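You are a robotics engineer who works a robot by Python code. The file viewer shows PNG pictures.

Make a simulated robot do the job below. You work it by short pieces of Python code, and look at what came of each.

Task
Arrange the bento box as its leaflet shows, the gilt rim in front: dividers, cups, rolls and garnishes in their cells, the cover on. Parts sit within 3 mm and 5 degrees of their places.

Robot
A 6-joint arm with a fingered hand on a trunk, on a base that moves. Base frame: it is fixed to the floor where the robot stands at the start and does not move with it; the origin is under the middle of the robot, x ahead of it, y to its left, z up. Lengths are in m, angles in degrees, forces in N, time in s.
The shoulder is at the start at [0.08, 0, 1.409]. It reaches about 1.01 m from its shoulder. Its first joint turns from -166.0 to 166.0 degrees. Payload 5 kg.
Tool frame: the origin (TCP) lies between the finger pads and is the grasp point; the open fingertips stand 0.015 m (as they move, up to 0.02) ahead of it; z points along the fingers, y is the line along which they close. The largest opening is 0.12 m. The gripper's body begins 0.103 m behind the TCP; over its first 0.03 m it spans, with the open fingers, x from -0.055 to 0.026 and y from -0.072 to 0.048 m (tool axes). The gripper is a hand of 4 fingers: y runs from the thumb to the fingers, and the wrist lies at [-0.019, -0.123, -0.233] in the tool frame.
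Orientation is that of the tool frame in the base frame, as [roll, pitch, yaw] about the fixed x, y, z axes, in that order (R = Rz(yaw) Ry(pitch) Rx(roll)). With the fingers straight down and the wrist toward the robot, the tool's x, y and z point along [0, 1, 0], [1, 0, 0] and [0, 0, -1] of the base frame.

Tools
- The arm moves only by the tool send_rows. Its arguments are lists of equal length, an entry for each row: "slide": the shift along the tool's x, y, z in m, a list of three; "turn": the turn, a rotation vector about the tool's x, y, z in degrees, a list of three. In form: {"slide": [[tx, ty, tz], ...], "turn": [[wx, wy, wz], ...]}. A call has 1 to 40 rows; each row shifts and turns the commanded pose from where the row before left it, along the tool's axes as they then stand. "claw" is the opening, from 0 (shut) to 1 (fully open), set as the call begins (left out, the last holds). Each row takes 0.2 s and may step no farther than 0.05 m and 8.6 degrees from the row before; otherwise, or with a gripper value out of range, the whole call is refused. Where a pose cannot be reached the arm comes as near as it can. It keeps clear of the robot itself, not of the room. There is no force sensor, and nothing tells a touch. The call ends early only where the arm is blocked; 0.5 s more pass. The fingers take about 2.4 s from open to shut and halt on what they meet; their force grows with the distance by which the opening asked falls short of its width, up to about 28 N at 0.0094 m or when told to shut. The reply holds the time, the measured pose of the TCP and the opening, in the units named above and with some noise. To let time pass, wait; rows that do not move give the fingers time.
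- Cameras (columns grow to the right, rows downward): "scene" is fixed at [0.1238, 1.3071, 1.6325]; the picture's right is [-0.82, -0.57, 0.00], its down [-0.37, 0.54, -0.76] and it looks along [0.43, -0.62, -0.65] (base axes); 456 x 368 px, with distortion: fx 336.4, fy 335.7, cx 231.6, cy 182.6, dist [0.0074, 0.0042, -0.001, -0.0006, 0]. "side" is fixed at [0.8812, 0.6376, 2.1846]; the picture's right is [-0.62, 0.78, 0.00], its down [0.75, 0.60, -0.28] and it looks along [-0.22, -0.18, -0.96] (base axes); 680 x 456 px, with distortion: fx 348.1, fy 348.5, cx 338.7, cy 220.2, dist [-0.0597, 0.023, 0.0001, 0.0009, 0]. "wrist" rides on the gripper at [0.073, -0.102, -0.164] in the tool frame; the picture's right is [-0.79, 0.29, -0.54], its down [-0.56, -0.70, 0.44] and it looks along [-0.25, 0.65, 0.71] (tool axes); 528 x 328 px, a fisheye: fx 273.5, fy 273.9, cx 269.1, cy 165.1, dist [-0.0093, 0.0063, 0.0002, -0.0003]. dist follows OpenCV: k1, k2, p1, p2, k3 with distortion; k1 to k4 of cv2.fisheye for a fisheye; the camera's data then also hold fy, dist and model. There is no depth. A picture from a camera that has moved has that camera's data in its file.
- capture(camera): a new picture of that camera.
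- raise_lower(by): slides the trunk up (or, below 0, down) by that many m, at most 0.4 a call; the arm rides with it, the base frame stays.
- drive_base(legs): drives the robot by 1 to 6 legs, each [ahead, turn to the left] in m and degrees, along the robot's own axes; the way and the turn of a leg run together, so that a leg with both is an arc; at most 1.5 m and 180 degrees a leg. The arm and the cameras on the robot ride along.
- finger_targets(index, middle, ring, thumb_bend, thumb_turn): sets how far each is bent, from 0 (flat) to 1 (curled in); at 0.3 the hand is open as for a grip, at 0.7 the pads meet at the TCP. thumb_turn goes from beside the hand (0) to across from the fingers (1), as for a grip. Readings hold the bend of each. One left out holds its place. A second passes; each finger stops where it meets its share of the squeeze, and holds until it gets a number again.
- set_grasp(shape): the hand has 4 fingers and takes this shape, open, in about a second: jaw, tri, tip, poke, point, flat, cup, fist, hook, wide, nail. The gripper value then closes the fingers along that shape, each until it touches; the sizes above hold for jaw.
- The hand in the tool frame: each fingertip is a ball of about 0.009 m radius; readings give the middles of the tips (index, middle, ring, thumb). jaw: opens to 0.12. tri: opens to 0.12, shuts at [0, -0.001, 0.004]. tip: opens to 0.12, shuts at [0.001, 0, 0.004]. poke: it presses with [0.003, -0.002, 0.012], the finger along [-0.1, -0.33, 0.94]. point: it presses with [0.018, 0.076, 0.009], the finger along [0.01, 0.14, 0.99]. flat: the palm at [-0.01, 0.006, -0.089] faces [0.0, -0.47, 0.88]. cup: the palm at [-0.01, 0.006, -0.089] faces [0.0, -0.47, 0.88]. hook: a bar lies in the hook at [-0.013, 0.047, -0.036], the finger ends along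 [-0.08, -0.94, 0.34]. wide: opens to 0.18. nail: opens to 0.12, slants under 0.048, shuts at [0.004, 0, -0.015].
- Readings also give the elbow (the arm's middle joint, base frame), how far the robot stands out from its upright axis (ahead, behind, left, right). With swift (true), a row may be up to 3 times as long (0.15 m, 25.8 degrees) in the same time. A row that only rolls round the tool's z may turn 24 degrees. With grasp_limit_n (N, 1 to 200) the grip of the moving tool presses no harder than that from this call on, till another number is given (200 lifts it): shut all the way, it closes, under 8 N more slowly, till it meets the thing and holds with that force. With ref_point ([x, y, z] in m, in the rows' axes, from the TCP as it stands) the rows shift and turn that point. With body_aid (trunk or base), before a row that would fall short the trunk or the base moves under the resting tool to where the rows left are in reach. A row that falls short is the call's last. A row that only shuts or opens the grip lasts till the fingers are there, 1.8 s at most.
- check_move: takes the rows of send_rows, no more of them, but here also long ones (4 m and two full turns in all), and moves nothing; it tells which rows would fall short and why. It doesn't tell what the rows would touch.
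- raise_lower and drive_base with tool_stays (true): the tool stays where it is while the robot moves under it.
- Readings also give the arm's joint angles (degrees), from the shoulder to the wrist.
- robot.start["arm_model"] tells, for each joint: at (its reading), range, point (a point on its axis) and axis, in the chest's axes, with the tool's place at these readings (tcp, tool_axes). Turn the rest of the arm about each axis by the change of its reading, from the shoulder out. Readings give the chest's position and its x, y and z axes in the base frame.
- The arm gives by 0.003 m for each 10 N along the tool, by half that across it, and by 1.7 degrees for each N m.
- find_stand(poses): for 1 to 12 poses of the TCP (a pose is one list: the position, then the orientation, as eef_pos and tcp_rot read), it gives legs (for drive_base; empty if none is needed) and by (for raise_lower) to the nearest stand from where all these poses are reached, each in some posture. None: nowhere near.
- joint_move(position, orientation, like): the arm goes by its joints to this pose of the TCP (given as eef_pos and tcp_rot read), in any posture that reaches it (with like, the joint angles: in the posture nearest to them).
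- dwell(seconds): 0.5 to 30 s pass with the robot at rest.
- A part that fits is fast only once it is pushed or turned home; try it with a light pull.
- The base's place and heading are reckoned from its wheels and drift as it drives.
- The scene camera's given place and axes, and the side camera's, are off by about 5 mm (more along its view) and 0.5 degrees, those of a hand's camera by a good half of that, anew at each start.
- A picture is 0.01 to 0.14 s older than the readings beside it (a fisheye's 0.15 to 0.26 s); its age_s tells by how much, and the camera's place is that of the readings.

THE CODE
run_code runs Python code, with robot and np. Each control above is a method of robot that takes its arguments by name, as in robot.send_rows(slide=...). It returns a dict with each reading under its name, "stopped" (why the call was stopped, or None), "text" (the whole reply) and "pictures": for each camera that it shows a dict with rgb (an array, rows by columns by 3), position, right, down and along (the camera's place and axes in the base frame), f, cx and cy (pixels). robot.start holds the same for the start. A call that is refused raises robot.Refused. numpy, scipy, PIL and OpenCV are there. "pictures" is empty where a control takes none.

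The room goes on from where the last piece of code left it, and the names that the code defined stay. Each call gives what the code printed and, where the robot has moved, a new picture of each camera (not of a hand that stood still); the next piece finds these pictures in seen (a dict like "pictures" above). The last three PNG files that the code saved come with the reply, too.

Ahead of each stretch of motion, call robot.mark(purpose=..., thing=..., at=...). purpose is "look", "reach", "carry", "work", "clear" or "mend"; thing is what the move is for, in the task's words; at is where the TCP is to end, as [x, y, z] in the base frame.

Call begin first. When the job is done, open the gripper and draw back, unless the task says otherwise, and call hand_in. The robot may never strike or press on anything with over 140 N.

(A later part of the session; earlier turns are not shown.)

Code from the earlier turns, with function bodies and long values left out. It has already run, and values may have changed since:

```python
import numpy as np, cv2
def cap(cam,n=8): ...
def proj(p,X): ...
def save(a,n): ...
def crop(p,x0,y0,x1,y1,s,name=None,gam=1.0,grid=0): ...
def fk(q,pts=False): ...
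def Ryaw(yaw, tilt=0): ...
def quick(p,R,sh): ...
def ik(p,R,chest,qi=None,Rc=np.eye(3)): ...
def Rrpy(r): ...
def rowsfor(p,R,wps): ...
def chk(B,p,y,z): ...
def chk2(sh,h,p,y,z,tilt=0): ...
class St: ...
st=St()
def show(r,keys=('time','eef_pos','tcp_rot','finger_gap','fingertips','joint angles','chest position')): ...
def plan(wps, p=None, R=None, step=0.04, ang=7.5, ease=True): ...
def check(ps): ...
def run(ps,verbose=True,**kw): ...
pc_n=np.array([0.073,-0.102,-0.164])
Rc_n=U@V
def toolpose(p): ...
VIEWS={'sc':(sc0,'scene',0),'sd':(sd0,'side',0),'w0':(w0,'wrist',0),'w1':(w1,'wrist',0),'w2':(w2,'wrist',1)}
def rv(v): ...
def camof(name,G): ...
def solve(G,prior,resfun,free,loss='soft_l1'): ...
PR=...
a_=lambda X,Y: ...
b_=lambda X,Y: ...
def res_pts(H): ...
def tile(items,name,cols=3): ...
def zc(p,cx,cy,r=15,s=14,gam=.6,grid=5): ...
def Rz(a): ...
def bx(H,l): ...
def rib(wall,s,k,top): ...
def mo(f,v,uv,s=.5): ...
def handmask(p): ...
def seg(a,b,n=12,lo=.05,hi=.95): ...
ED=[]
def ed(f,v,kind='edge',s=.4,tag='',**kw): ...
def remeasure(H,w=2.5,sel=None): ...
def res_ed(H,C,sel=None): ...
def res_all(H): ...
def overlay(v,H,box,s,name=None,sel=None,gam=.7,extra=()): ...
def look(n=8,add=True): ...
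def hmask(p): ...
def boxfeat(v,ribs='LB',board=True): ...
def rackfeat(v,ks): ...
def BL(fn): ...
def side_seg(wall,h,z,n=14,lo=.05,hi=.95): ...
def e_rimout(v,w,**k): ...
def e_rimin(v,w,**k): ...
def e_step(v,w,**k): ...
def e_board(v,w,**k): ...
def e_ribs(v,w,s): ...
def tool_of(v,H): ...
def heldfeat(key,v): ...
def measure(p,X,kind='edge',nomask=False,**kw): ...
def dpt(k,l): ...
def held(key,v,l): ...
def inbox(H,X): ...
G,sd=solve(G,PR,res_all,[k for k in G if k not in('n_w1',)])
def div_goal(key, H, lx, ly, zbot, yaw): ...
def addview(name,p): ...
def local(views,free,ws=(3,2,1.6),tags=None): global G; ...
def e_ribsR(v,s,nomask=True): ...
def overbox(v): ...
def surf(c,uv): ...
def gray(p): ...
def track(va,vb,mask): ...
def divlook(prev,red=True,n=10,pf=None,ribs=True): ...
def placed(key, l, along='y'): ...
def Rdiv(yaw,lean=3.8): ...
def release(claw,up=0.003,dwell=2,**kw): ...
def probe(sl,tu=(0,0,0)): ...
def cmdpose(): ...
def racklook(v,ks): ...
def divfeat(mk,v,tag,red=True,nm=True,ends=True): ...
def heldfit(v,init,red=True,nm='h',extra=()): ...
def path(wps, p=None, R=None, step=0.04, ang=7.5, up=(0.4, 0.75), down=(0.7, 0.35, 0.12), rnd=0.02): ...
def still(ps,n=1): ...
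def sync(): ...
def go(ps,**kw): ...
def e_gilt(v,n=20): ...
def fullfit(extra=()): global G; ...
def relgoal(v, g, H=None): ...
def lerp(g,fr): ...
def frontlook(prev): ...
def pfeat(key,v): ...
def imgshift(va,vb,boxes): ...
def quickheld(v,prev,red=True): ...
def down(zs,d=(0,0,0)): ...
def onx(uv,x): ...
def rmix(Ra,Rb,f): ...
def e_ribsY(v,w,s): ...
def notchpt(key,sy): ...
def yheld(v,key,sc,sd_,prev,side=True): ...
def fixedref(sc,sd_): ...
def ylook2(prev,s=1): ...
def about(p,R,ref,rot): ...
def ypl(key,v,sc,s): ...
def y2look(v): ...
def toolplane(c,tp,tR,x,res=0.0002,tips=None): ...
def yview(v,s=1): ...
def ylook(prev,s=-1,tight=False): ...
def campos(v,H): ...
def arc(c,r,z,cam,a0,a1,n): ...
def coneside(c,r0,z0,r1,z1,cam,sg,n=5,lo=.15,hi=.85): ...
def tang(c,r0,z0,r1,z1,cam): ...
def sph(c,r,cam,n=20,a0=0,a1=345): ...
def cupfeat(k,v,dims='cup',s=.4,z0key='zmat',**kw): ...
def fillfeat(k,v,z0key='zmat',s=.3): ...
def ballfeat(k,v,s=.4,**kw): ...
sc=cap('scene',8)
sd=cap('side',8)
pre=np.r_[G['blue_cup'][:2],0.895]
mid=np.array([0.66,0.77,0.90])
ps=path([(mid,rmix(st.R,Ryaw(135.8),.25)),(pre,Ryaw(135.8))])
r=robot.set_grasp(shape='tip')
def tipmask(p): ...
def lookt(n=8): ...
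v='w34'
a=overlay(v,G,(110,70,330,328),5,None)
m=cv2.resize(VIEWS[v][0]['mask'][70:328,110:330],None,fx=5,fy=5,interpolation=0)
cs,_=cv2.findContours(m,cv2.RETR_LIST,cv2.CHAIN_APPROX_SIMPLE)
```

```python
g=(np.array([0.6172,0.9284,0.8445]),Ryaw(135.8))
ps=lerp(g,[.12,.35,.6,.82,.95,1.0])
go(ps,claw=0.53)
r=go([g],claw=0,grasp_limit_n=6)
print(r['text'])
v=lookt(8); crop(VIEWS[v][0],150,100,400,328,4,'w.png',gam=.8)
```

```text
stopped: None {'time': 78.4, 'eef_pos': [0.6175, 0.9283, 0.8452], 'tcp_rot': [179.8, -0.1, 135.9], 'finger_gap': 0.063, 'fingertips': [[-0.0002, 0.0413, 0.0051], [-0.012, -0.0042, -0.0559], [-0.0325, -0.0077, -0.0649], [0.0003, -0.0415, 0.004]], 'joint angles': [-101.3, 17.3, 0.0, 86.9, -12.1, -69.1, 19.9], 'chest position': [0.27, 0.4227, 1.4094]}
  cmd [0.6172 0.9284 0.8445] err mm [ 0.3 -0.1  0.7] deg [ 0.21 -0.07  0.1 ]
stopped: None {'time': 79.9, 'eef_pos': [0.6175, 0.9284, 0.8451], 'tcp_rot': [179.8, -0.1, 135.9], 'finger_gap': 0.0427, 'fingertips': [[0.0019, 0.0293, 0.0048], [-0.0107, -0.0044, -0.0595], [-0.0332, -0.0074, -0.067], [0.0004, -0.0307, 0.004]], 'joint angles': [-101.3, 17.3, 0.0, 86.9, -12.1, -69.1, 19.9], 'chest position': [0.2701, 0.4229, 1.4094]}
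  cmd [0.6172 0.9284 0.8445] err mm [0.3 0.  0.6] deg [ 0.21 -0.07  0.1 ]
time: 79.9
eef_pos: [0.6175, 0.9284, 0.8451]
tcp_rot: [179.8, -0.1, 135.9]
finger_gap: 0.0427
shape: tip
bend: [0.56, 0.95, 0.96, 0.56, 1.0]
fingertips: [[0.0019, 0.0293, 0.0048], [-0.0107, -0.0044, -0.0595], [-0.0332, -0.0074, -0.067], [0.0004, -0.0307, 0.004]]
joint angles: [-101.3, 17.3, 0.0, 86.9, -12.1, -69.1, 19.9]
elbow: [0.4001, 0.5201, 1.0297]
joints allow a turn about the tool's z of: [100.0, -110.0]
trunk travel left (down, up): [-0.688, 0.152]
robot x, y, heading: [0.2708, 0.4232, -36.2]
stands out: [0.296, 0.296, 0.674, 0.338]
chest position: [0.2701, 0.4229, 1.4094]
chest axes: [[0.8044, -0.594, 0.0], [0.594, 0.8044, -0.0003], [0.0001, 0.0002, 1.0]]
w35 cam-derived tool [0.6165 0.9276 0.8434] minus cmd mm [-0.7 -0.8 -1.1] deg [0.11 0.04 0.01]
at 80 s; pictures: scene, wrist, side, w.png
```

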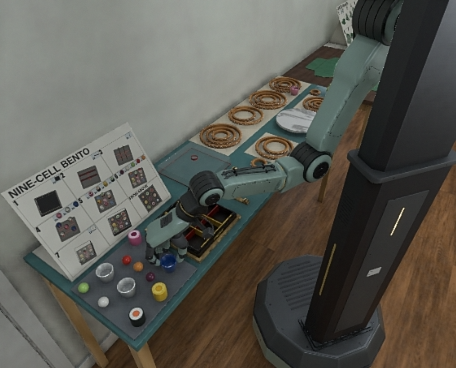

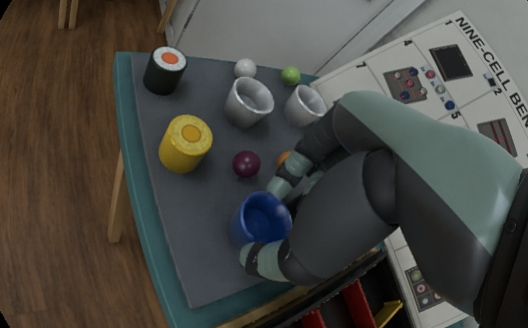

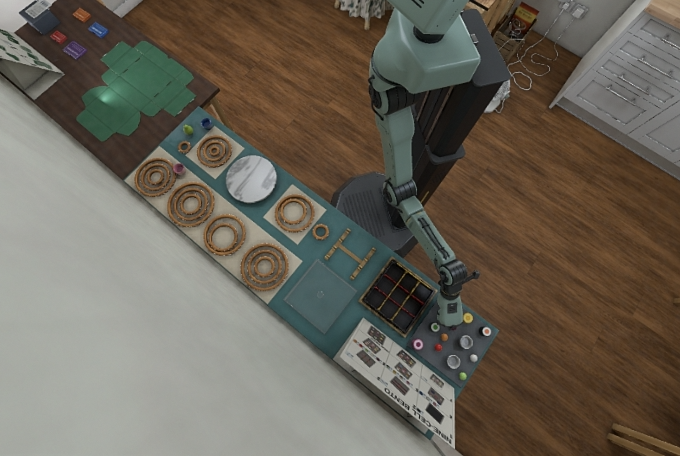

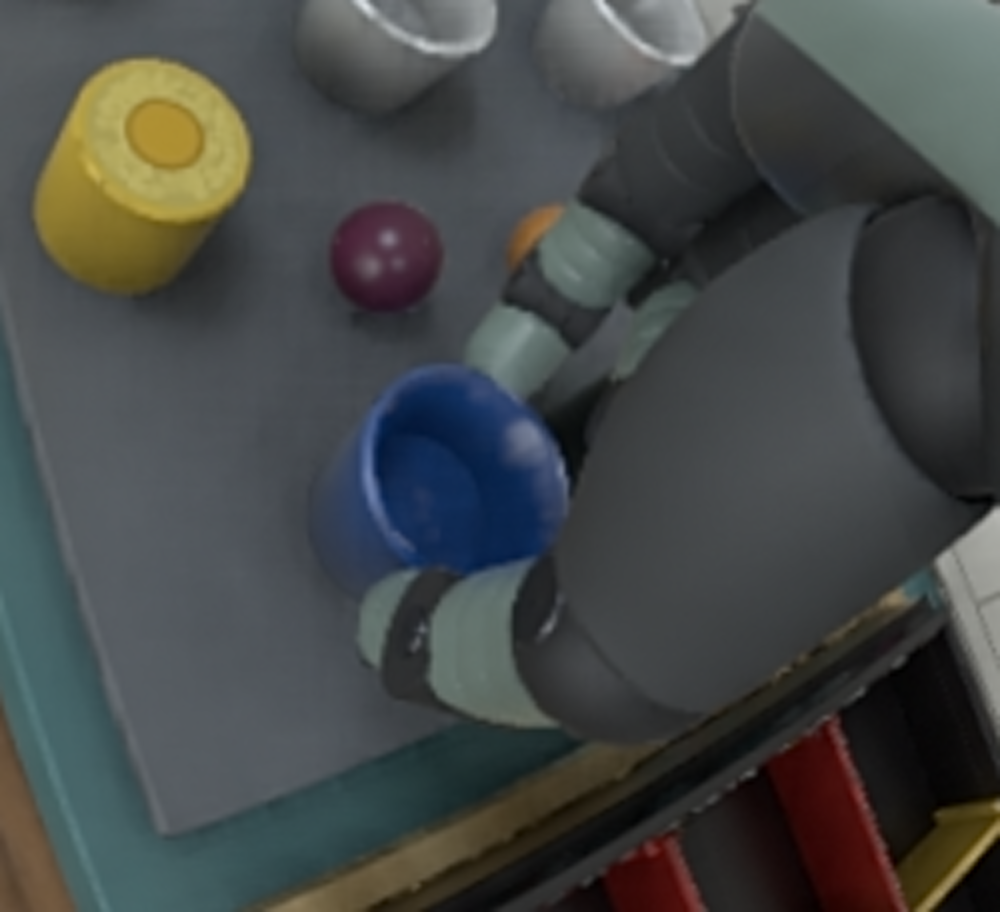

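```python
def tipmask(p):
    m=np.zeros((328,528),np.uint8)
    cv2.fillPoly(m,[np.int32([(332,100),(345,88),(385,90),(425,110),(480,128),(528,160),(528,328),(445,328),(410,275),(395,235),(345,270),(320,290),(295,290),(275,265),(287,235),(292,205),(302,170),(305,130)])],1)
    c=dict(position=pc_n,right=Rc_n[:,0],down=Rc_n[:,1],along=Rc_n[:,2],f=p['f'],fy=p['fy'],cx=p['cx'],cy=p['cy'],dist=p['dist'],model='fisheye')
    tips=proj(c,p['tips']); I=lambda u:tuple(map(int,np.round(u)))
    for t,base,rad,r0 in ((tips[0],(335,120),15,13),(tips[3],(305,258),21,15)):
        mid=(t+np.array(base))/2+np.array([-4,-5]) if base[1]<200 else (t+np.array(base))/2+[0,5]
        cv2.circle(m,I(t),r0,1,-1); cv2.line(m,I(t+(mid-t)*.3),I(mid),1,int(2*rad*.85)); cv2.line(m,I(mid),base,1,2*rad+4)
    p['mask']=m; return m
v='w35'; tipmask(VIEWS[v][0])
cupfeat('silverA',v)
for k in ['yellow_roll','salmon_roll']: fillfeat(k,v)
for k in ['b_purple','b_white','b_green']: ballfeat(k,v)
local([v],['n_'+v]); print(tool_of(v,G))
CH={'blue':np.array([-1.,0,1.]),'pink':np.array([.7,-1.,.3]),'silver':None}
G['bc35']=G['blue_cup'].copy()
cupfeat('bc35',v,chan=CH['blue'])
local([v],['bc35'],tags=['bc35'])
def ov(v,box,s,name='o.png',**k):
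    a=overlay(v,G,box,s,None,**k)
    if 'mask' in VIEWS[v][0]:
        m=cv2.resize(VIEWS[v][0]['mask'][box[1]:box[3],box[0]:box[2]],None,fx=s,fy=s,interpolation=0)
        cs,_=cv2.findContours(m,cv2.RETR_LIST,cv2.CHAIN_APPROX_SIMPLE); cv2.drawContours(a,cs,-1,(255,0,0),1)
    if name: save(a,name)
    return a
ov(v,(200,160,330,290),8)
tp,tR=tool_of(v,G); print('rim centre in tool',(np.r_[G['bc35'],0.8434]-tp)@tR)
```

```text
resid [('silverA', 14, -0.03), ('silverA', 5, 0.05), ('silverA', 5, -0.57), ('silverA', 5, -0.57), ('yellow_roll', 14, 0.15), ('salmon_roll', 14, 0.0), ('b_purple', 20, -0.0), ('b_white', 20, 0.08), ('b_green', 20, 0.33)]
n_w35 [ 0.0009  0.0014  0.0006 -0.1179 -0.1126 -0.0936] sd [0.0002 0.0001 0.0003 0.0676 0.0586 0.0436]
(array([0.6175, 0.9289, 0.844 ]), array([[-0.7158,  0.6983,  0.0013],
       [ 0.6983,  0.7158, -0.0002],
       [-0.001 ,  0.0008, -1.    ]]))
resid [('bc35', 4, 0.01)]
bc35 [0.618  0.9307] sd [0.0003 0.0002]
rim centre in tool [0.0008 0.0016 0.0006]
at 80 s; pictures: o.png
```

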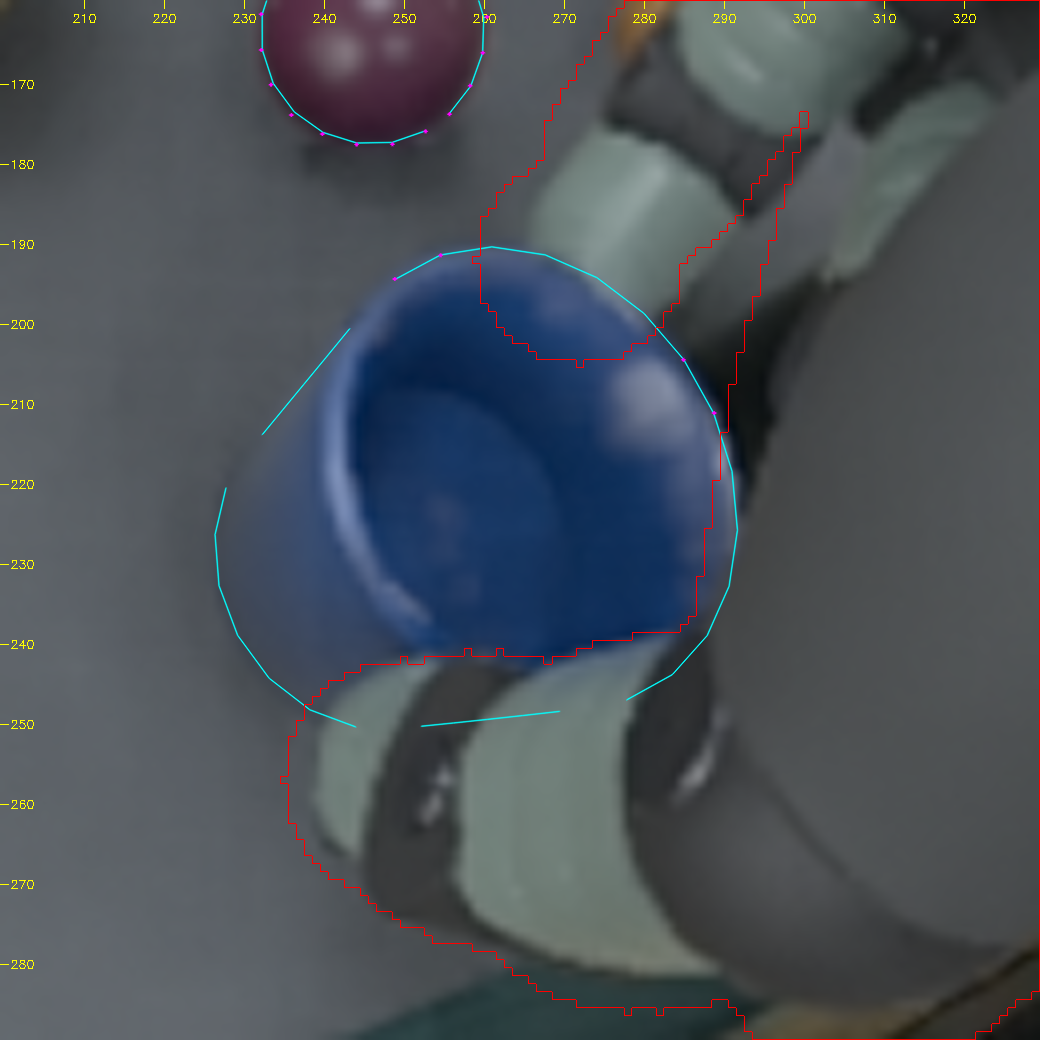

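```python
camT=pc_n+G['mount'][:3]
def held(key,v,pts):
    # pts: object frame (origin rim/top centre, z down along the tool); G[key]=(x,y,z,rx,ry)
    def f(H):
        tp,tR=tool_of(v,H); h=H[key]; P=pts(H) if callable(pts) else pts
        return tp+(h[:3]+P@rv([h[3],h[4],0]).T)@tR.T
    return f
def carc(r,z,a0,a1,n): # angle 0 toward the camera, in tool axes
    a=np.arctan2(camT[1],camT[0])+np.radians(np.linspace(a0,a1,n)); return np.c_[r*np.cos(a),r*np.sin(a),np.full(n,z)]
def dropv(v,tags):
    ED[:]=[e for e in ED if not(e['v']==v and e['tag'] in tags)]
dropv('w35',['bc35'])
G['c35']=np.array([.0008,-.0003,.0006,0,0]); PR['c35']=(G['c35'].copy(),np.array([.003,.003,.0005,.2,.2]))
ex=[held('c35',v,carc(.0231,0,0,360,40))(G),held('c35',v,carc(.021,0,0,360,40))(G),held('c35',v,carc(.0165,.0335,100,260,20))(G),held('c35',v,carc(.0178,.0354,-70,70,20))(G)]
a=ov(v,(210,175,310,270),10,None,extra=ex)
for an in range(0,360,30):
    u=proj(camof(v,G),held('c35',v,carc(.026,0,an,an,1))(G))[0]; cv2.putText(a,str(an),(int((u[0]-210)*10),int((u[1]-175)*10)),0,.5,(255,255,255),1)
save(a,'o.png')
```

```text
at 80 s; pictures: o.png
```

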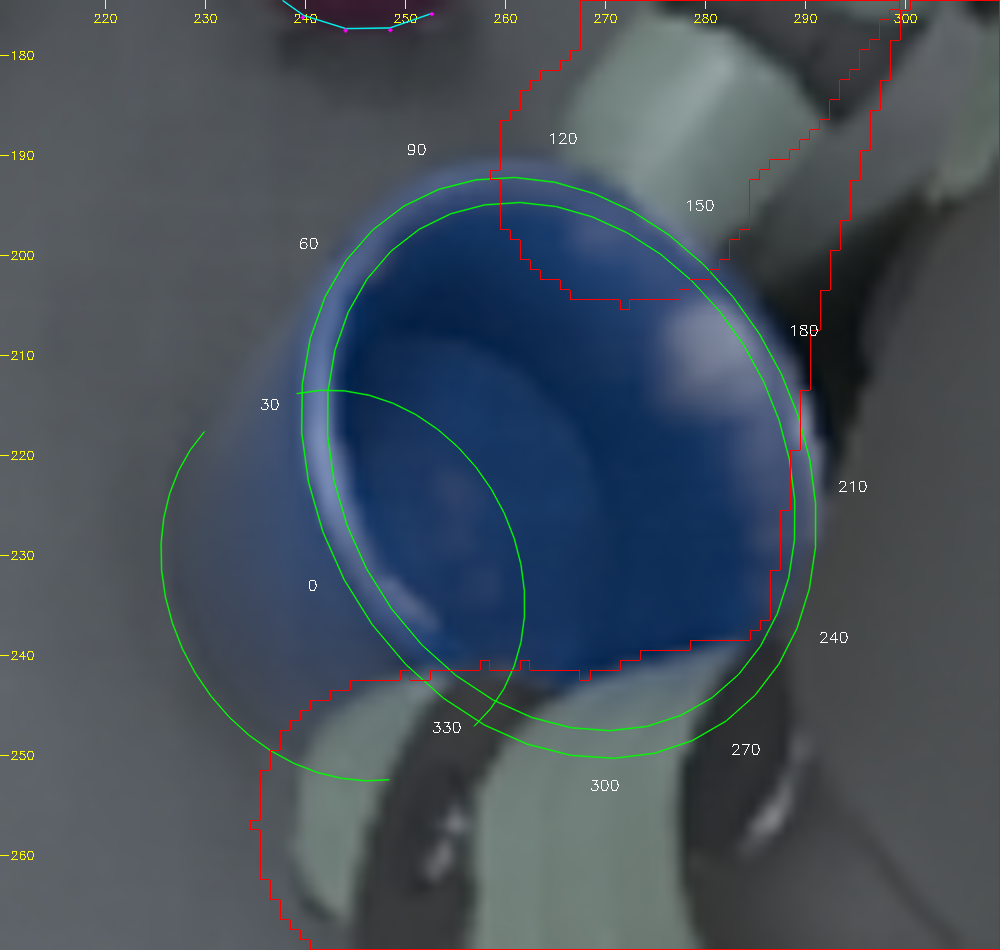

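```python
G['cupm']=np.array([.0235,.0212,.0180,.026]); PR['cupm']=(G['cupm'].copy(),np.array([.002,.002,.003,.01]))
G['zrim']=0.8434; PR['zrim']=(0.8434,.002)
def heldcup(key,v,s=.3,floor=True):
    ed(held(key,v,lambda H:carc(H['cupm'][0],0,75,205,16)),v,tag=key,s=s,nomask=True,w=2.)
    ed(held(key,v,lambda H:carc(H['cupm'][1],0,-15,55,10)),v,tag=key,s=s,nomask=True,w=1.6)
    if floor: ed(held(key,v,lambda H:carc(H['cupm'][2],H['cupm'][3],105,215,10)),v,tag=key,s=s*1.5,nomask=True,w=2.5,mincon=3)
def standcup(k,v,zkey='zrim',s=.3,floor=True,tag=None,far=(70,290),**kw):
    cam=campos(v,G); tag=tag or k
    ed(lambda H:arc(H[k],H['cupm'][0],H[zkey],cam,far[0],far[1],20),v,tag=tag,s=s,w=2.,**kw)
    ed(lambda H:arc(H[k],H['cupm'][1],H[zkey],cam,-45,45,9),v,tag=tag,s=s,w=1.4,**kw)
    if floor: ed(lambda H:arc(H[k],H['cupm'][2],H[zkey]-H['cupm'][3],cam,135,225,8),v,tag=tag,s=s*1.5,w=2.5,mincon=3,**kw)
dropv('w34',['blue_cup','silverA']); dropv('w35',['silverA'])
standcup('blue_cup','w34'); standcup('silverA','w34'); standcup('silverA','w35'); heldcup('c35','w35')
G['c35']=np.array([.0008,.0008,.0006,0,0])
local(['w34','w35'],['cupm','c35','blue_cup','silverA','zrim','n_w34','n_w35'])
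tile([ov('w35',(210,175,310,270),6,None),ov('w34',(185,195,285,290),6,None),ov('w34',(180,85,280,180),6,None),ov('w35',(200,55,300,150),6,None)],'o.png',2)
```

```text
resid [('yellow_roll', 14, 0.22), ('salmon_roll', 14, 0.04), ('b_red', 10, -0.05), ('b_orange', 20, -0.12), ('b_purple', 20, -0.06), ('b_white', 18, 0.42), ('b_green', 20, 0.02), ('yellow_roll', 14, 0.13), ('salmon_roll', 14, -0.0), ('b_purple', 20, -0.03), ('b_white', 20, 0.08), ('b_green', 20, 0.35), ('blue_cup', 18, -0.47), ('blue_cup', 9, 0.08), ('blue_cup', 6, 0.14), ('silverA', 20, 0.13), ('silverA', 9, -0.13), ('silverA', 8, -0.3), ('silverA', 20, 0.13), ('silverA', 9, -0.03), ('silverA', 6, -0.01), ('c35', 14, 0.18), ('c35', 10, -0.02), ('c35', 10, -0.04)]
cupm [0.0233 0.0206 0.016  0.0204] sd [0.0001 0.0001 0.0004 0.0005]
c35 [ 0.0012  0.001   0.0005  0.0887 -0.2384] sd [0.0002 0.0003 0.0004 0.18   0.182 ]
blue_cup [0.6178 0.9291] sd [0.0004 0.0002]
silverA [0.6554 1.0517] sd [0.0005 0.0004]
zrim 0.8429 sd 0.0006
n_w34 [-0.0009 -0.0005 -0.0002 -0.269  -0.0099  0.0004] sd [0.0002 0.0001 0.0003 0.0653 0.0614 0.0432]
n_w35 [ 0.0011  0.0017  0.0003 -0.0912 -0.1433 -0.057 ] sd [0.0002 0.0002 0.0003 0.0669 0.0585 0.0434]
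at 80 s; pictures: o.png
```

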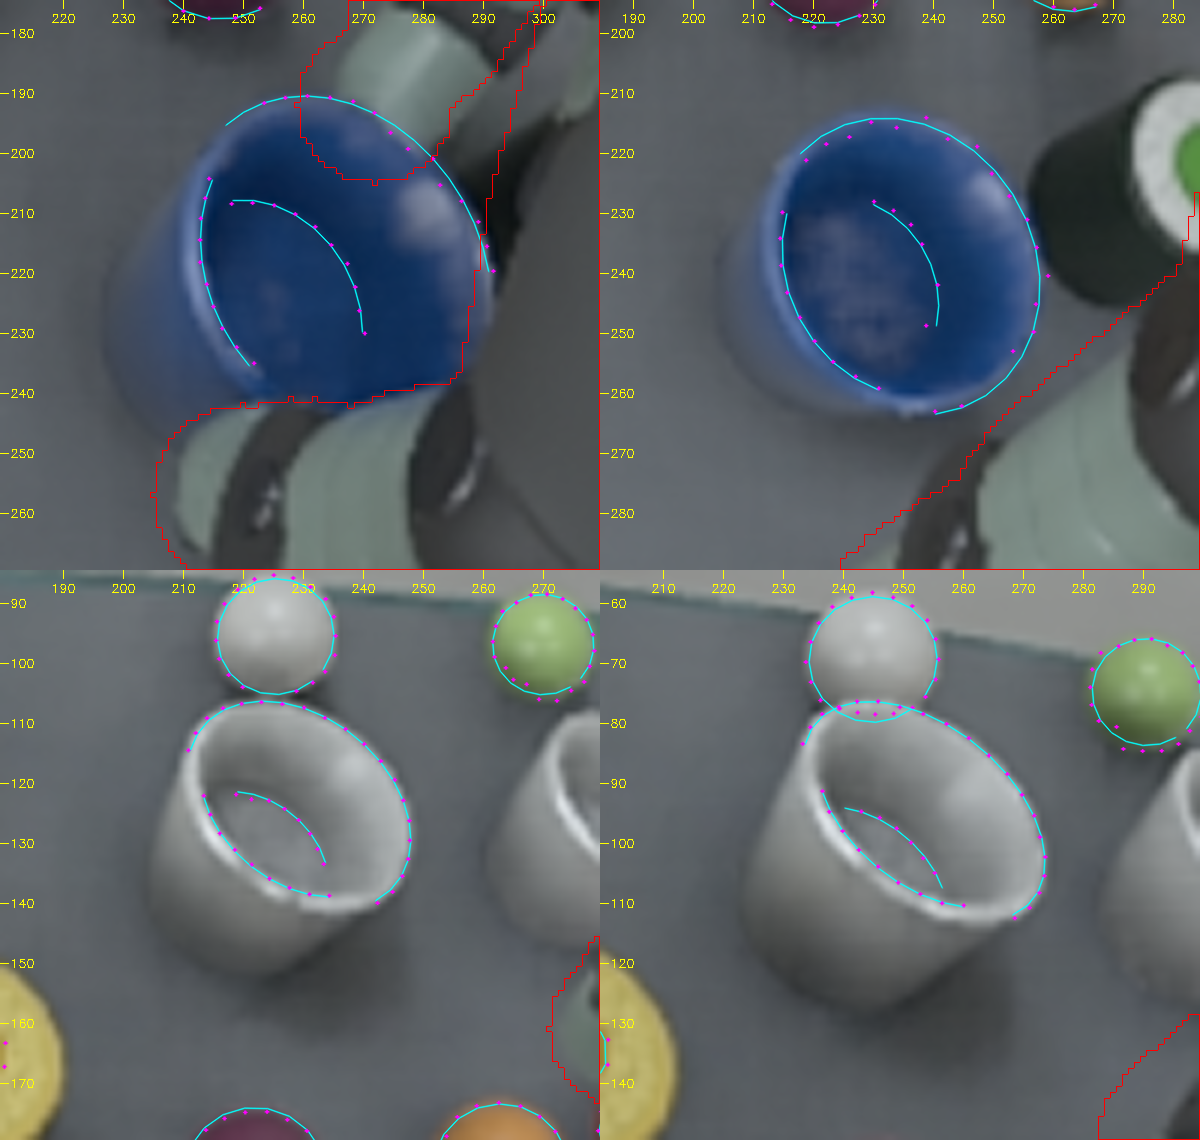

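```python
CELL=0.0625
def cell(i,j,z=0): return bx(G,[i*CELL,j*CELL,z])
def carry(goal,R,zt=0.90,via=(),**kw):
    a=np.r_[st.p[:2],zt]; b=np.r_[goal[:2],zt]
    wps=[(a,st.R)]+list(via)+[(b,R),(goal,R)]
    return path(wps,**kw)
R=Ryaw(135.8); c=cell(1,1); goal=np.r_[(c-R@G['c35'][:3])[:2],0.856]
robot.mark(purpose='carry',thing='blue cup',at=[float(goal[0]),float(goal[1]),0.847])
ps=carry(goal,R,zt=0.90,step=.03,up=(.25,.5,.8),down=(.7,.45,.25,.1),rnd=.015)
print(len(ps)); print(np.array([p for p,_ in ps]))
go(still(ps))
v=lookt(8); crop(VIEWS[v][0],0,0,528,328,2,'w.png',gam=.7)
```

```text
13
[[0.6172 0.9284 0.8517]
 [0.6172 0.9284 0.8661]
 [0.6176 0.928  0.8886]
 [0.6303 0.9159 0.9   ]
 [0.6511 0.8959 0.9   ]
 [0.6719 0.8759 0.9   ]
 [0.6928 0.856  0.9   ]
 [0.7136 0.836  0.9   ]
 [0.731  0.8193 0.8953]
 [0.7339 0.8165 0.8791]
 [0.7339 0.8165 0.8661]
 [0.7339 0.8165 0.8589]
 [0.7339 0.8165 0.856 ]]
stopped: None {'time': 83.2, 'eef_pos': [0.7339, 0.817, 0.8573], 'tcp_rot': [180.0, 0.2, 135.7], 'finger_gap': 0.0412, 'fingertips': [[0.0019, 0.0293, 0.0048], [-0.0111, -0.0024, -0.0697], [-0.033, -0.006, -0.0779], [0.0006, -0.0295, 0.0037]], 'joint angles': [-82.5, 14.0, 0.0, 93.8, -0.3, -70.8, 0.2], 'chest position': [0.27, 0.4227, 1.4094]}
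  cmd [0.7339 0.8165 0.856 ] err mm [-0.   0.5  1.3] deg [-0.14 -0.14 -0.1 ]
w36 cam-derived tool [0.7353 0.817  0.8552] minus cmd mm [ 1.4  0.5 -0.8] deg [-0.14 -0.18  0.1 ]
at 83 s; pictures: scene, wrist, side, w.png
```

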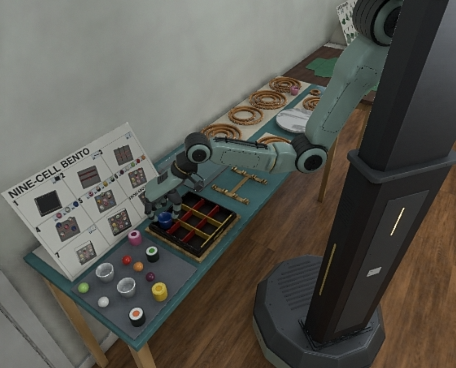

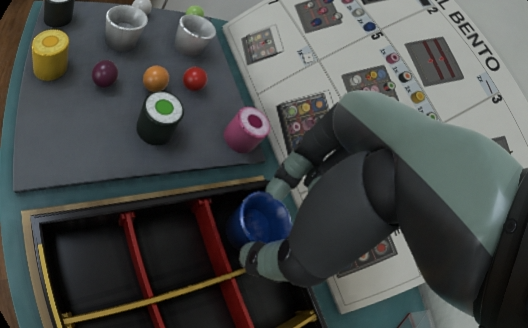

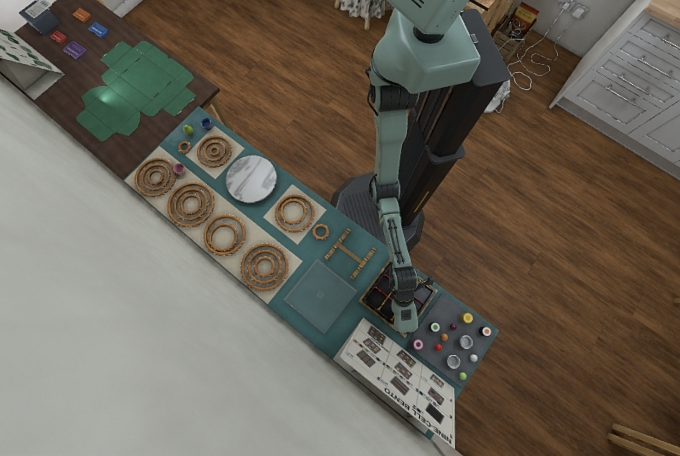

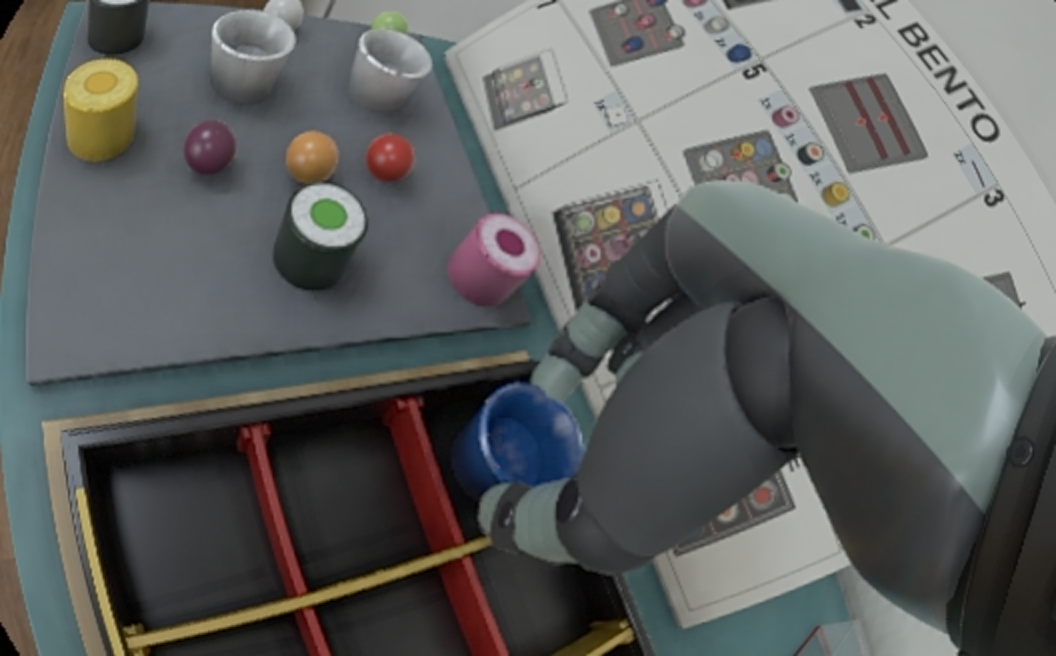

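```python
PLACED={}
def addmask(v,objs,dil=3):
    c=camof(v,G); m=VIEWS[v][0]['mask']
    for xy,r0,z0,r1,z1 in objs:
        P=np.vstack([arc(xy,r0,z0,c['position'],0,350,24),arc(xy,r1,z1,c['position'],0,350,24)])
        h=cv2.convexHull(np.round(proj(c,P)).astype(np.int32)); cv2.fillConvexPoly(m,h,1); cv2.polylines(m,[h],True,1,2*dil)
def edc(f,inside,v,chan,tag,s=.4,**kw):
    c=camof(v,G); uv=proj(c,f(G)); t=uv[-1]-uv[0]; n=np.array([t[1],-t[0]])
    sg=np.sign((proj(c,inside).mean(0)-uv.mean(0))@n)
    if not((uv[:,0]>3)&(uv[:,0]<525)&(uv[:,1]>3)&(uv[:,1]<325)).any(): return
    ed(f,v,tag=tag,s=s,chan=np.array(chan)*sg,**kw)
def boxfeat(v,extra=True):
    cam=inbox(G,campos(v,G)); cam=np.array(cam).reshape(-1)
    for key,al,ch in (('pB','y',[1,-.4,-.4]),('pF','y',[1,-.4,-.4]),('pL','x',[.6,.6,-.9]),('pR','x',[.6,.6,-.9])):
        cu=(cam[0] if al=='y' else cam[1])-G[key][0]
        for a,b in ((-.86,-.45),(-.22,.22),(.45,.86)):
            sides=[-np.sign(cu)] if abs(cu)>.002 else [1,-1]
            for sg in sides:
                f=placed(key,seg([sg,a,1],[sg,b,1],6),al)
                edc(f,placed(key,seg([-sg,a,1],[-sg,b,1],6),al)(G),v,ch,key,mincon=8)
    e_gilt(v)
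    if extra:
        if cam[1]<.09: e_rimout(v,'L')
def fitbox(v,objs=(),free=(),ws=(3,2,1.6)):
    addmask(v,list(PLACED.values())+list(objs)); boxfeat(v)
    local([v],['n_'+v]+list(free),ws=ws)
v='w36'
G['c36']=G['c35'].copy(); PR['c36']=(G['c36'].copy(),np.array([.003,.003,.0007,2,2])); heldcup('c36',v)
fitbox(v,[(cell(1,1)[:2],.019,.818,.025,.856)],['c36'])
tp,tR=tool_of(v,G); rc=tp+tR@G['c36'][:3]; print('tool',tp,'rim centre in box',inbox(G,rc))
ov(v,(10,160,330,328),4)
```

```text
resid [('c36', 13, 0.14), ('c36', 10, -0.01), ('c36', 10, -0.16), ('pB', 4, -0.44), ('pB', 6, -0.46), ('pF', 1, 0.09), ('pF', 6, -0.03), ('pL', 1, -0.79), ('pL', 6, -0.68), ('pL', 6, -0.33), ('pR', 1, -0.32), ('gilt', 6, -0.09), ('gilt', 6, -0.55), ('rimoutL', 14, -0.61)]
n_w36 [ 0.0007 -0.0016 -0.0006 -0.1432 -0.0325  0.0543] sd [0.0001 0.0001 0.0002 0.0952 0.0911 0.0568]
c36 [ 0.0011  0.0008  0.001   0.6027 -0.6727] sd [0.0002 0.0004 0.0006 0.3622 0.4326]
tool [0.736  0.8155 0.8547] rim centre in box [0.0646 0.0611 0.8536]
at 83 s; pictures: o.png
```

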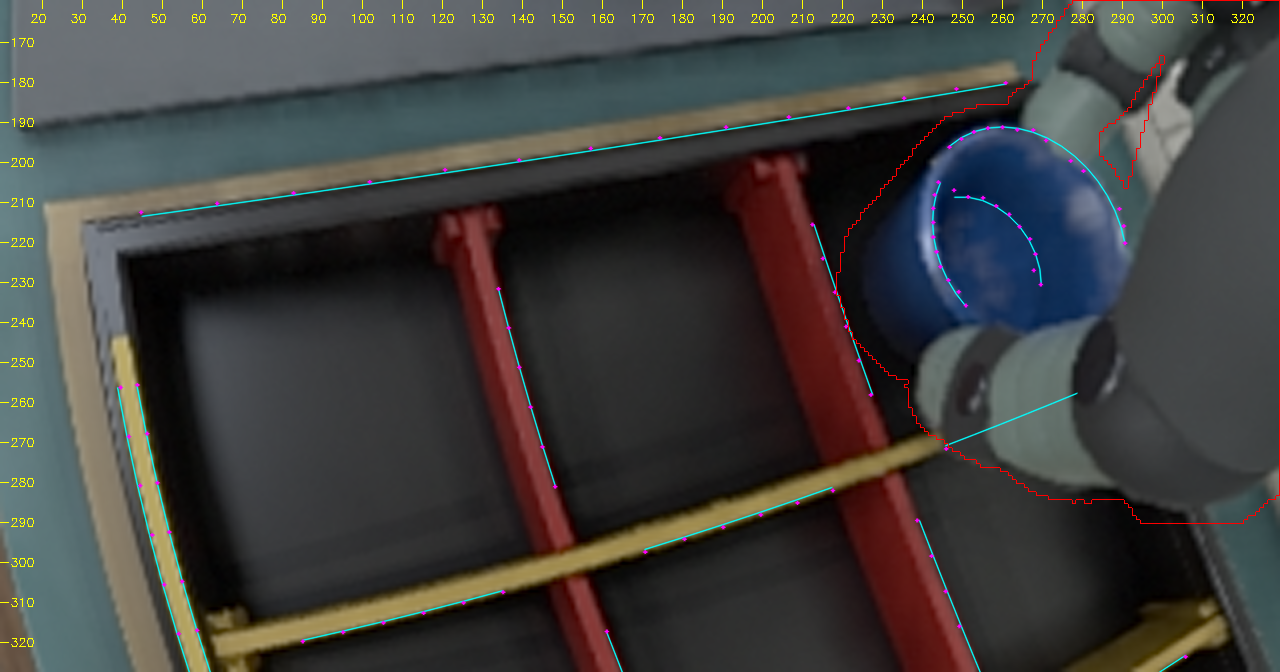

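```python
v='w36'
for k in ['green_roll','pink_roll','yellow_roll']: fillfeat(k,v)
for k in ['b_purple','b_orange','b_red']: ballfeat(k,v)
e_board(v,'L'); e_board(v,'F',lo=.55,hi=.95)
for tags in (['green_roll','pink_roll','yellow_roll','b_purple','b_orange','b_red'],['pB','pF','pL','pR','gilt','boardL','boardF'],['pB','pF','pL','pR','gilt','rimoutL'],None):
    local([v],['n_'+v],tags=tags); tp,tR=tool_of(v,G); print('  tool',tp,'rim in box',inbox(G,tp+tR@G['c36'][:3]))
ov(v,(10,160,170,328),7,'o.png'); ov(v,(160,160,320,328),7,'o2.png')
```

```text
resid [('green_roll', 14, 0.12), ('pink_roll', 14, 0.02), ('yellow_roll', 14, 0.21), ('b_purple', 20, 0.11), ('b_orange', 20, 0.26), ('b_red', 20, 0.01)]
n_w36 [ 0.0003 -0.0011  0.0007  0.0414  0.0705 -0.0162] sd [0.0002 0.0001 0.0003 0.0747 0.0621 0.0571]
  tool [0.7356 0.8159 0.8559] rim in box [0.0642 0.0616 0.8549]
resid [('pB', 4, -0.04), ('pB', 6, 0.06), ('pF', 1, 0.17), ('pF', 6, 0.11), ('pL', 1, -0.08), ('pL', 6, -0.09), ('pL', 6, 0.29), ('gilt', 6, 0.24), ('gilt', 6, -0.02), ('boardL', 14, 0.15), ('boardF', 11, 0.03)]
n_w36 [ 0.0006 -0.0012  0.0004  0.0631  0.0609  0.053 ] sd [0.0001 0.0001 0.0002 0.0871 0.0852 0.0584]
  tool [0.7359 0.8158 0.8556] rim in box [0.0645 0.0615 0.8546]
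resid [('pB', 4, -0.44), ('pB', 6, -0.46), ('pF', 1, 0.09), ('pF', 6, -0.03), ('pL', 1, -0.78), ('pL', 6, -0.68), ('pL', 6, -0.33), ('pR', 1, -0.31), ('gilt', 6, -0.08), ('gilt', 6, -0.57), ('rimoutL', 14, -0.6)]
n_w36 [ 0.0007 -0.0016 -0.0006 -0.1426 -0.0321  0.0552] sd [0.0001 0.0001 0.0002 0.0952 0.0911 0.0568]
  tool [0.736  0.8155 0.8547] rim in box [0.0646 0.0611 0.8536]
resid [('c36', 13, 0.14), ('c36', 10, -0.01), ('c36', 10, -0.16), ('pB', 4, -0.24), ('pB', 6, -0.07), ('pF', 1, 0.16), ('pF', 6, 0.07), ('pL', 1, -0.37), ('pL', 6, -0.36), ('pL', 6, -0.11), ('gilt', 6, 0.24), ('gilt', 6, -0.13), ('rimoutL', 14, -1.36), ('green_roll', 14, 0.12), ('pink_roll', 14, 0.04), ('yellow_roll', 14, 0.25), ('b_purple', 20, 0.14), ('b_orange', 20, 0.27), ('b_red', 20, 0.08), ('boardL', 14, 0.27), ('boardF', 11, 0.05)]
n_w36 [ 0.0006 -0.0015  0.0002  0.3006  0.0749  0.1084] sd [0.0001 0.0001 0.0001 0.047  0.0488 0.0226]
  tool [0.7359 0.8156 0.8554] rim in box [0.0645 0.0613 0.8544]
at 83 s; pictures: o.png, o2.png
```

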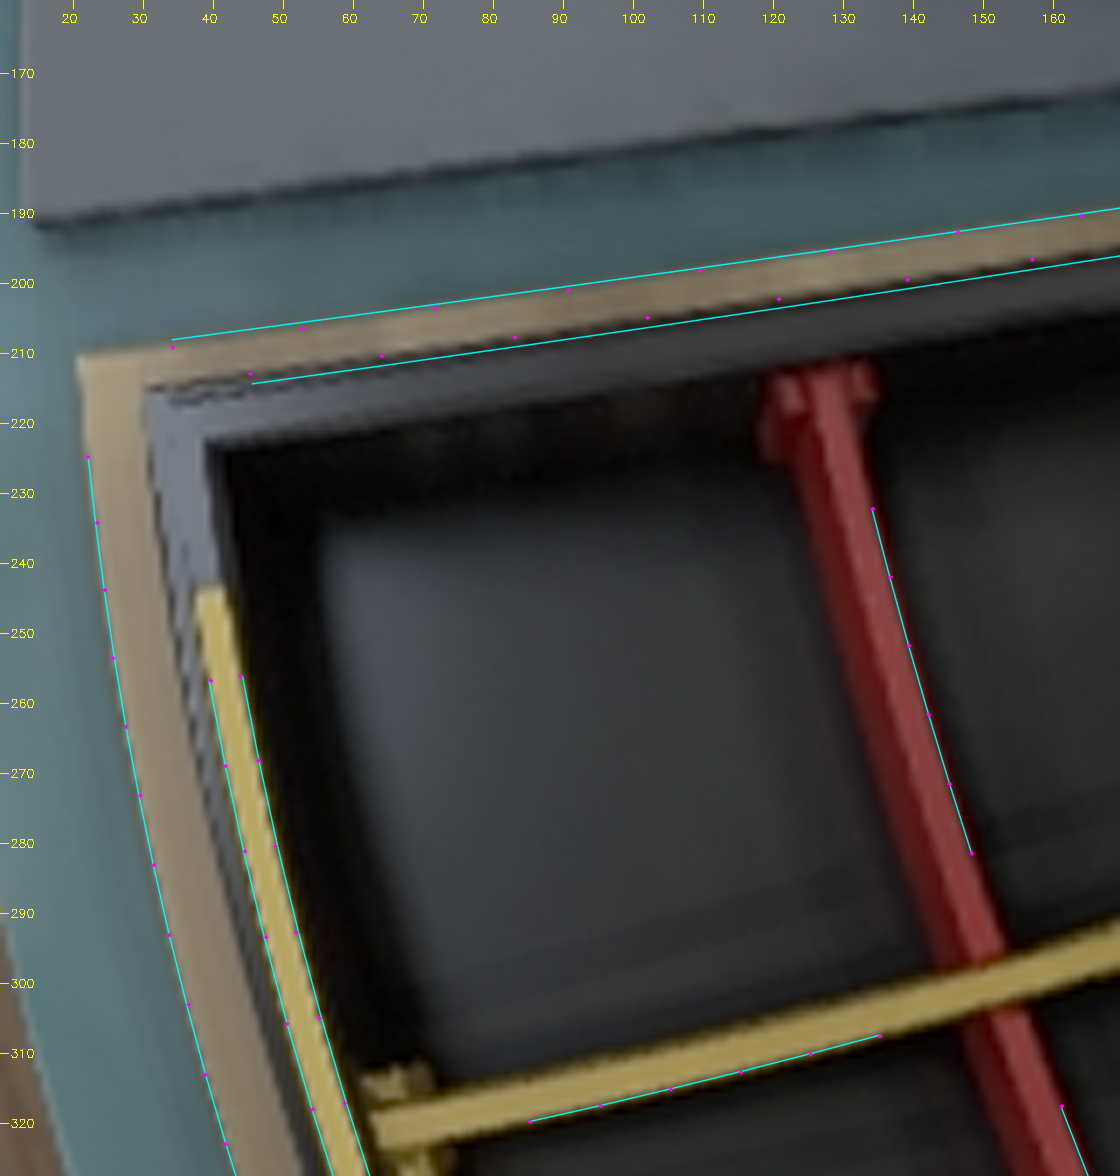

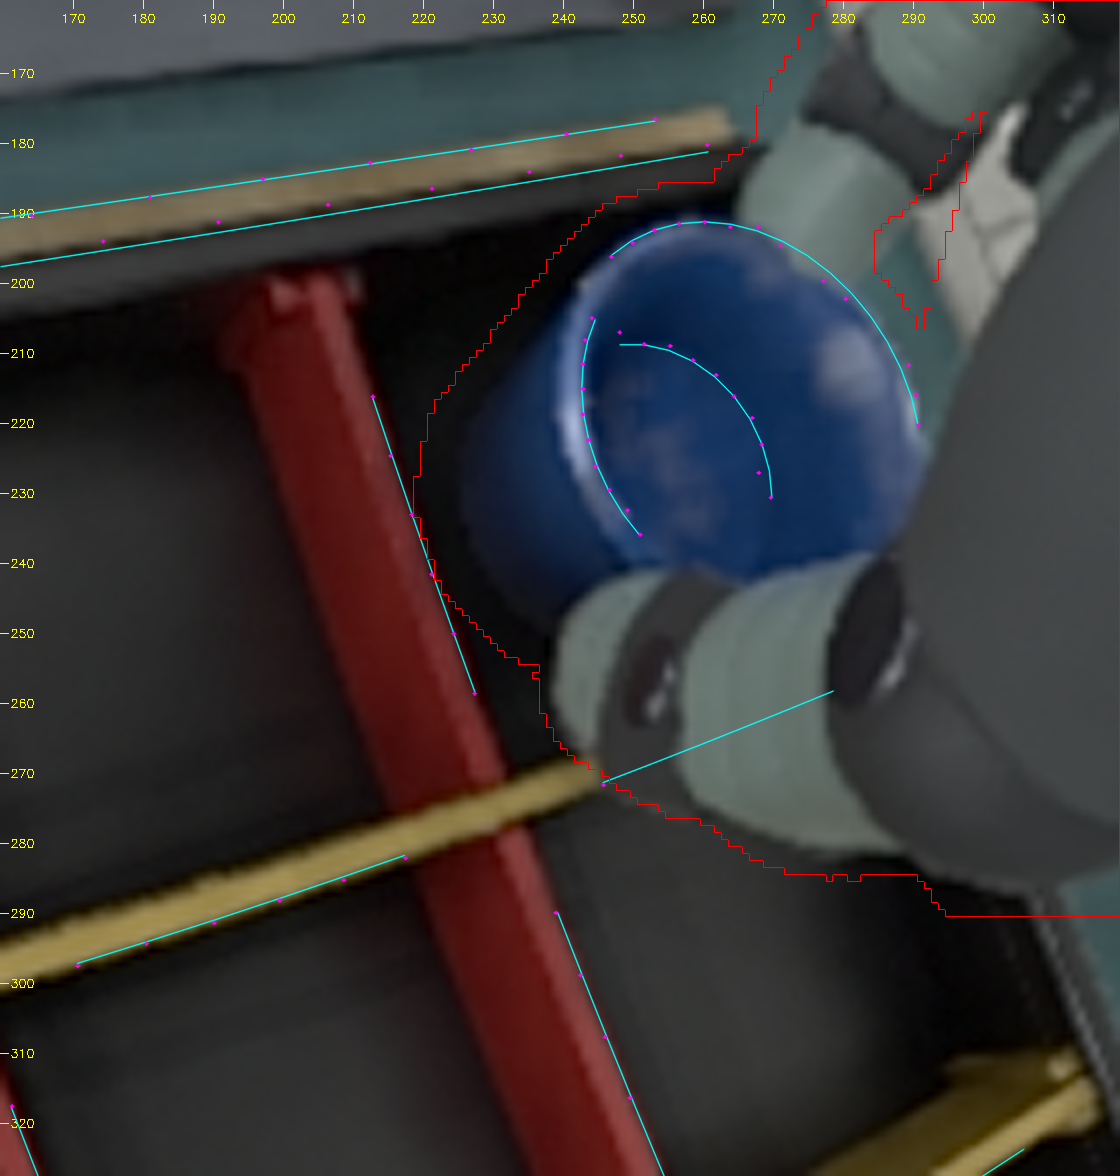

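```python
dropv('w36',['rimoutL'])
def boxfeat(v):
    cam=np.array(inbox(G,campos(v,G))).reshape(-1)
    for key,al,ch in (('pB','y',[1,-.4,-.4]),('pF','y',[1,-.4,-.4]),('pL','x',[.6,.6,-.9]),('pR','x',[.6,.6,-.9])):
        cu=(cam[0] if al=='y' else cam[1])-G[key][0]
        for a,b in ((-.86,-.45),(-.22,.22),(.45,.86)):
            sides=[-np.sign(cu)] if abs(cu)>.002 else [1,-1]
            for sg in sides:
                f=placed(key,seg([sg,a,1],[sg,b,1],6),al)
                edc(f,placed(key,seg([-sg,a,1],[-sg,b,1],6),al)(G),v,ch,key,mincon=8)
    e_gilt(v); e_board(v,'L')
    if cam[0]<-.06: e_board(v,'F')
g=(st.p+np.array([-.0026,.0014,-.009]),st.R)
ps=[(st.p+np.array([-.0026,.0014,0])*a+[0,0,-z],st.R) for a,z in ((.7,.003),(1,.0065),(1,.009))]
go(still(ps))
v=lookt(8)
G['c37']=G['c36'].copy(); PR['c37']=(G['c37'].copy(),np.array([.003,.003,.0007,2,2])); heldcup('c37',v)
for k in ['green_roll','pink_roll','yellow_roll']: fillfeat(k,v)
for k in ['b_purple','b_orange','b_red']: ballfeat(k,v)
fitbox(v,[(cell(1,1)[:2],.019,.809,.025,.847)],['c37'])
tp,tR=tool_of(v,G); rc=tp+tR@G['c37'][:3]; print('tool',tp,'rim centre in box',inbox(G,rc))
ov(v,(10,160,330,328),4)
```

```text
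stopped: None {'time': 84.2, 'eef_pos': [0.7312, 0.817, 0.8476], 'tcp_rot': [180.0, 0.2, 135.7], 'finger_gap': 0.0412, 'fingertips': [[0.0019, 0.0293, 0.0048], [-0.0111, -0.0024, -0.0697], [-0.033, -0.006, -0.0779], [0.0006, -0.0295, 0.0037]], 'joint angles': [-82.7, 13.6, 0.0, 92.8, -0.4, -69.3, 0.4], 'chest position': [0.27, 0.4225, 1.4094]}
  cmd [0.7313 0.8179 0.847 ] err mm [-0.1 -0.9  0.6] deg [-0.14 -0.14 -0.1 ]
w37 cam-derived tool [0.7319 0.8171 0.8466] minus cmd mm [ 0.6 -0.8 -0.4] deg [-0.12 -0.04  0.11]
resid [('c37', 14, 0.09), ('c37', 10, -0.02), ('c37', 10, 0.03), ('green_roll', 14, 0.14), ('pink_roll', 14, 0.02), ('yellow_roll', 14, 0.28), ('b_purple', 20, 0.09), ('b_orange', 19, 0.19), ('b_red', 20, 0.06), ('pB', 4, 0.03), ('pB', 1, 0.16), ('pF', 1, 0.22), ('pF', 6, 0.19), ('pL', 6, -0.07), ('pL', 6, 0.32), ('gilt', 6, 0.31), ('gilt', 6, 0.01), ('boardL', 14, 0.03), ('boardF', 5, -0.02)]
n_w37 [ 0.0007  0.0003  0.0004  0.0785 -0.0149  0.0762] sd [0.0001 0.0001 0.0001 0.0503 0.0478 0.023 ]
c37 [ 0.0011  0.0008  0.0008  0.3861 -0.8426] sd [0.0002 0.0004 0.0006 0.3563 0.4423]
tool [0.7326 0.8174 0.847 ] rim centre in box [0.0611 0.0631 0.8462]
at 84 s; pictures: scene, wrist, side, o.png
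```

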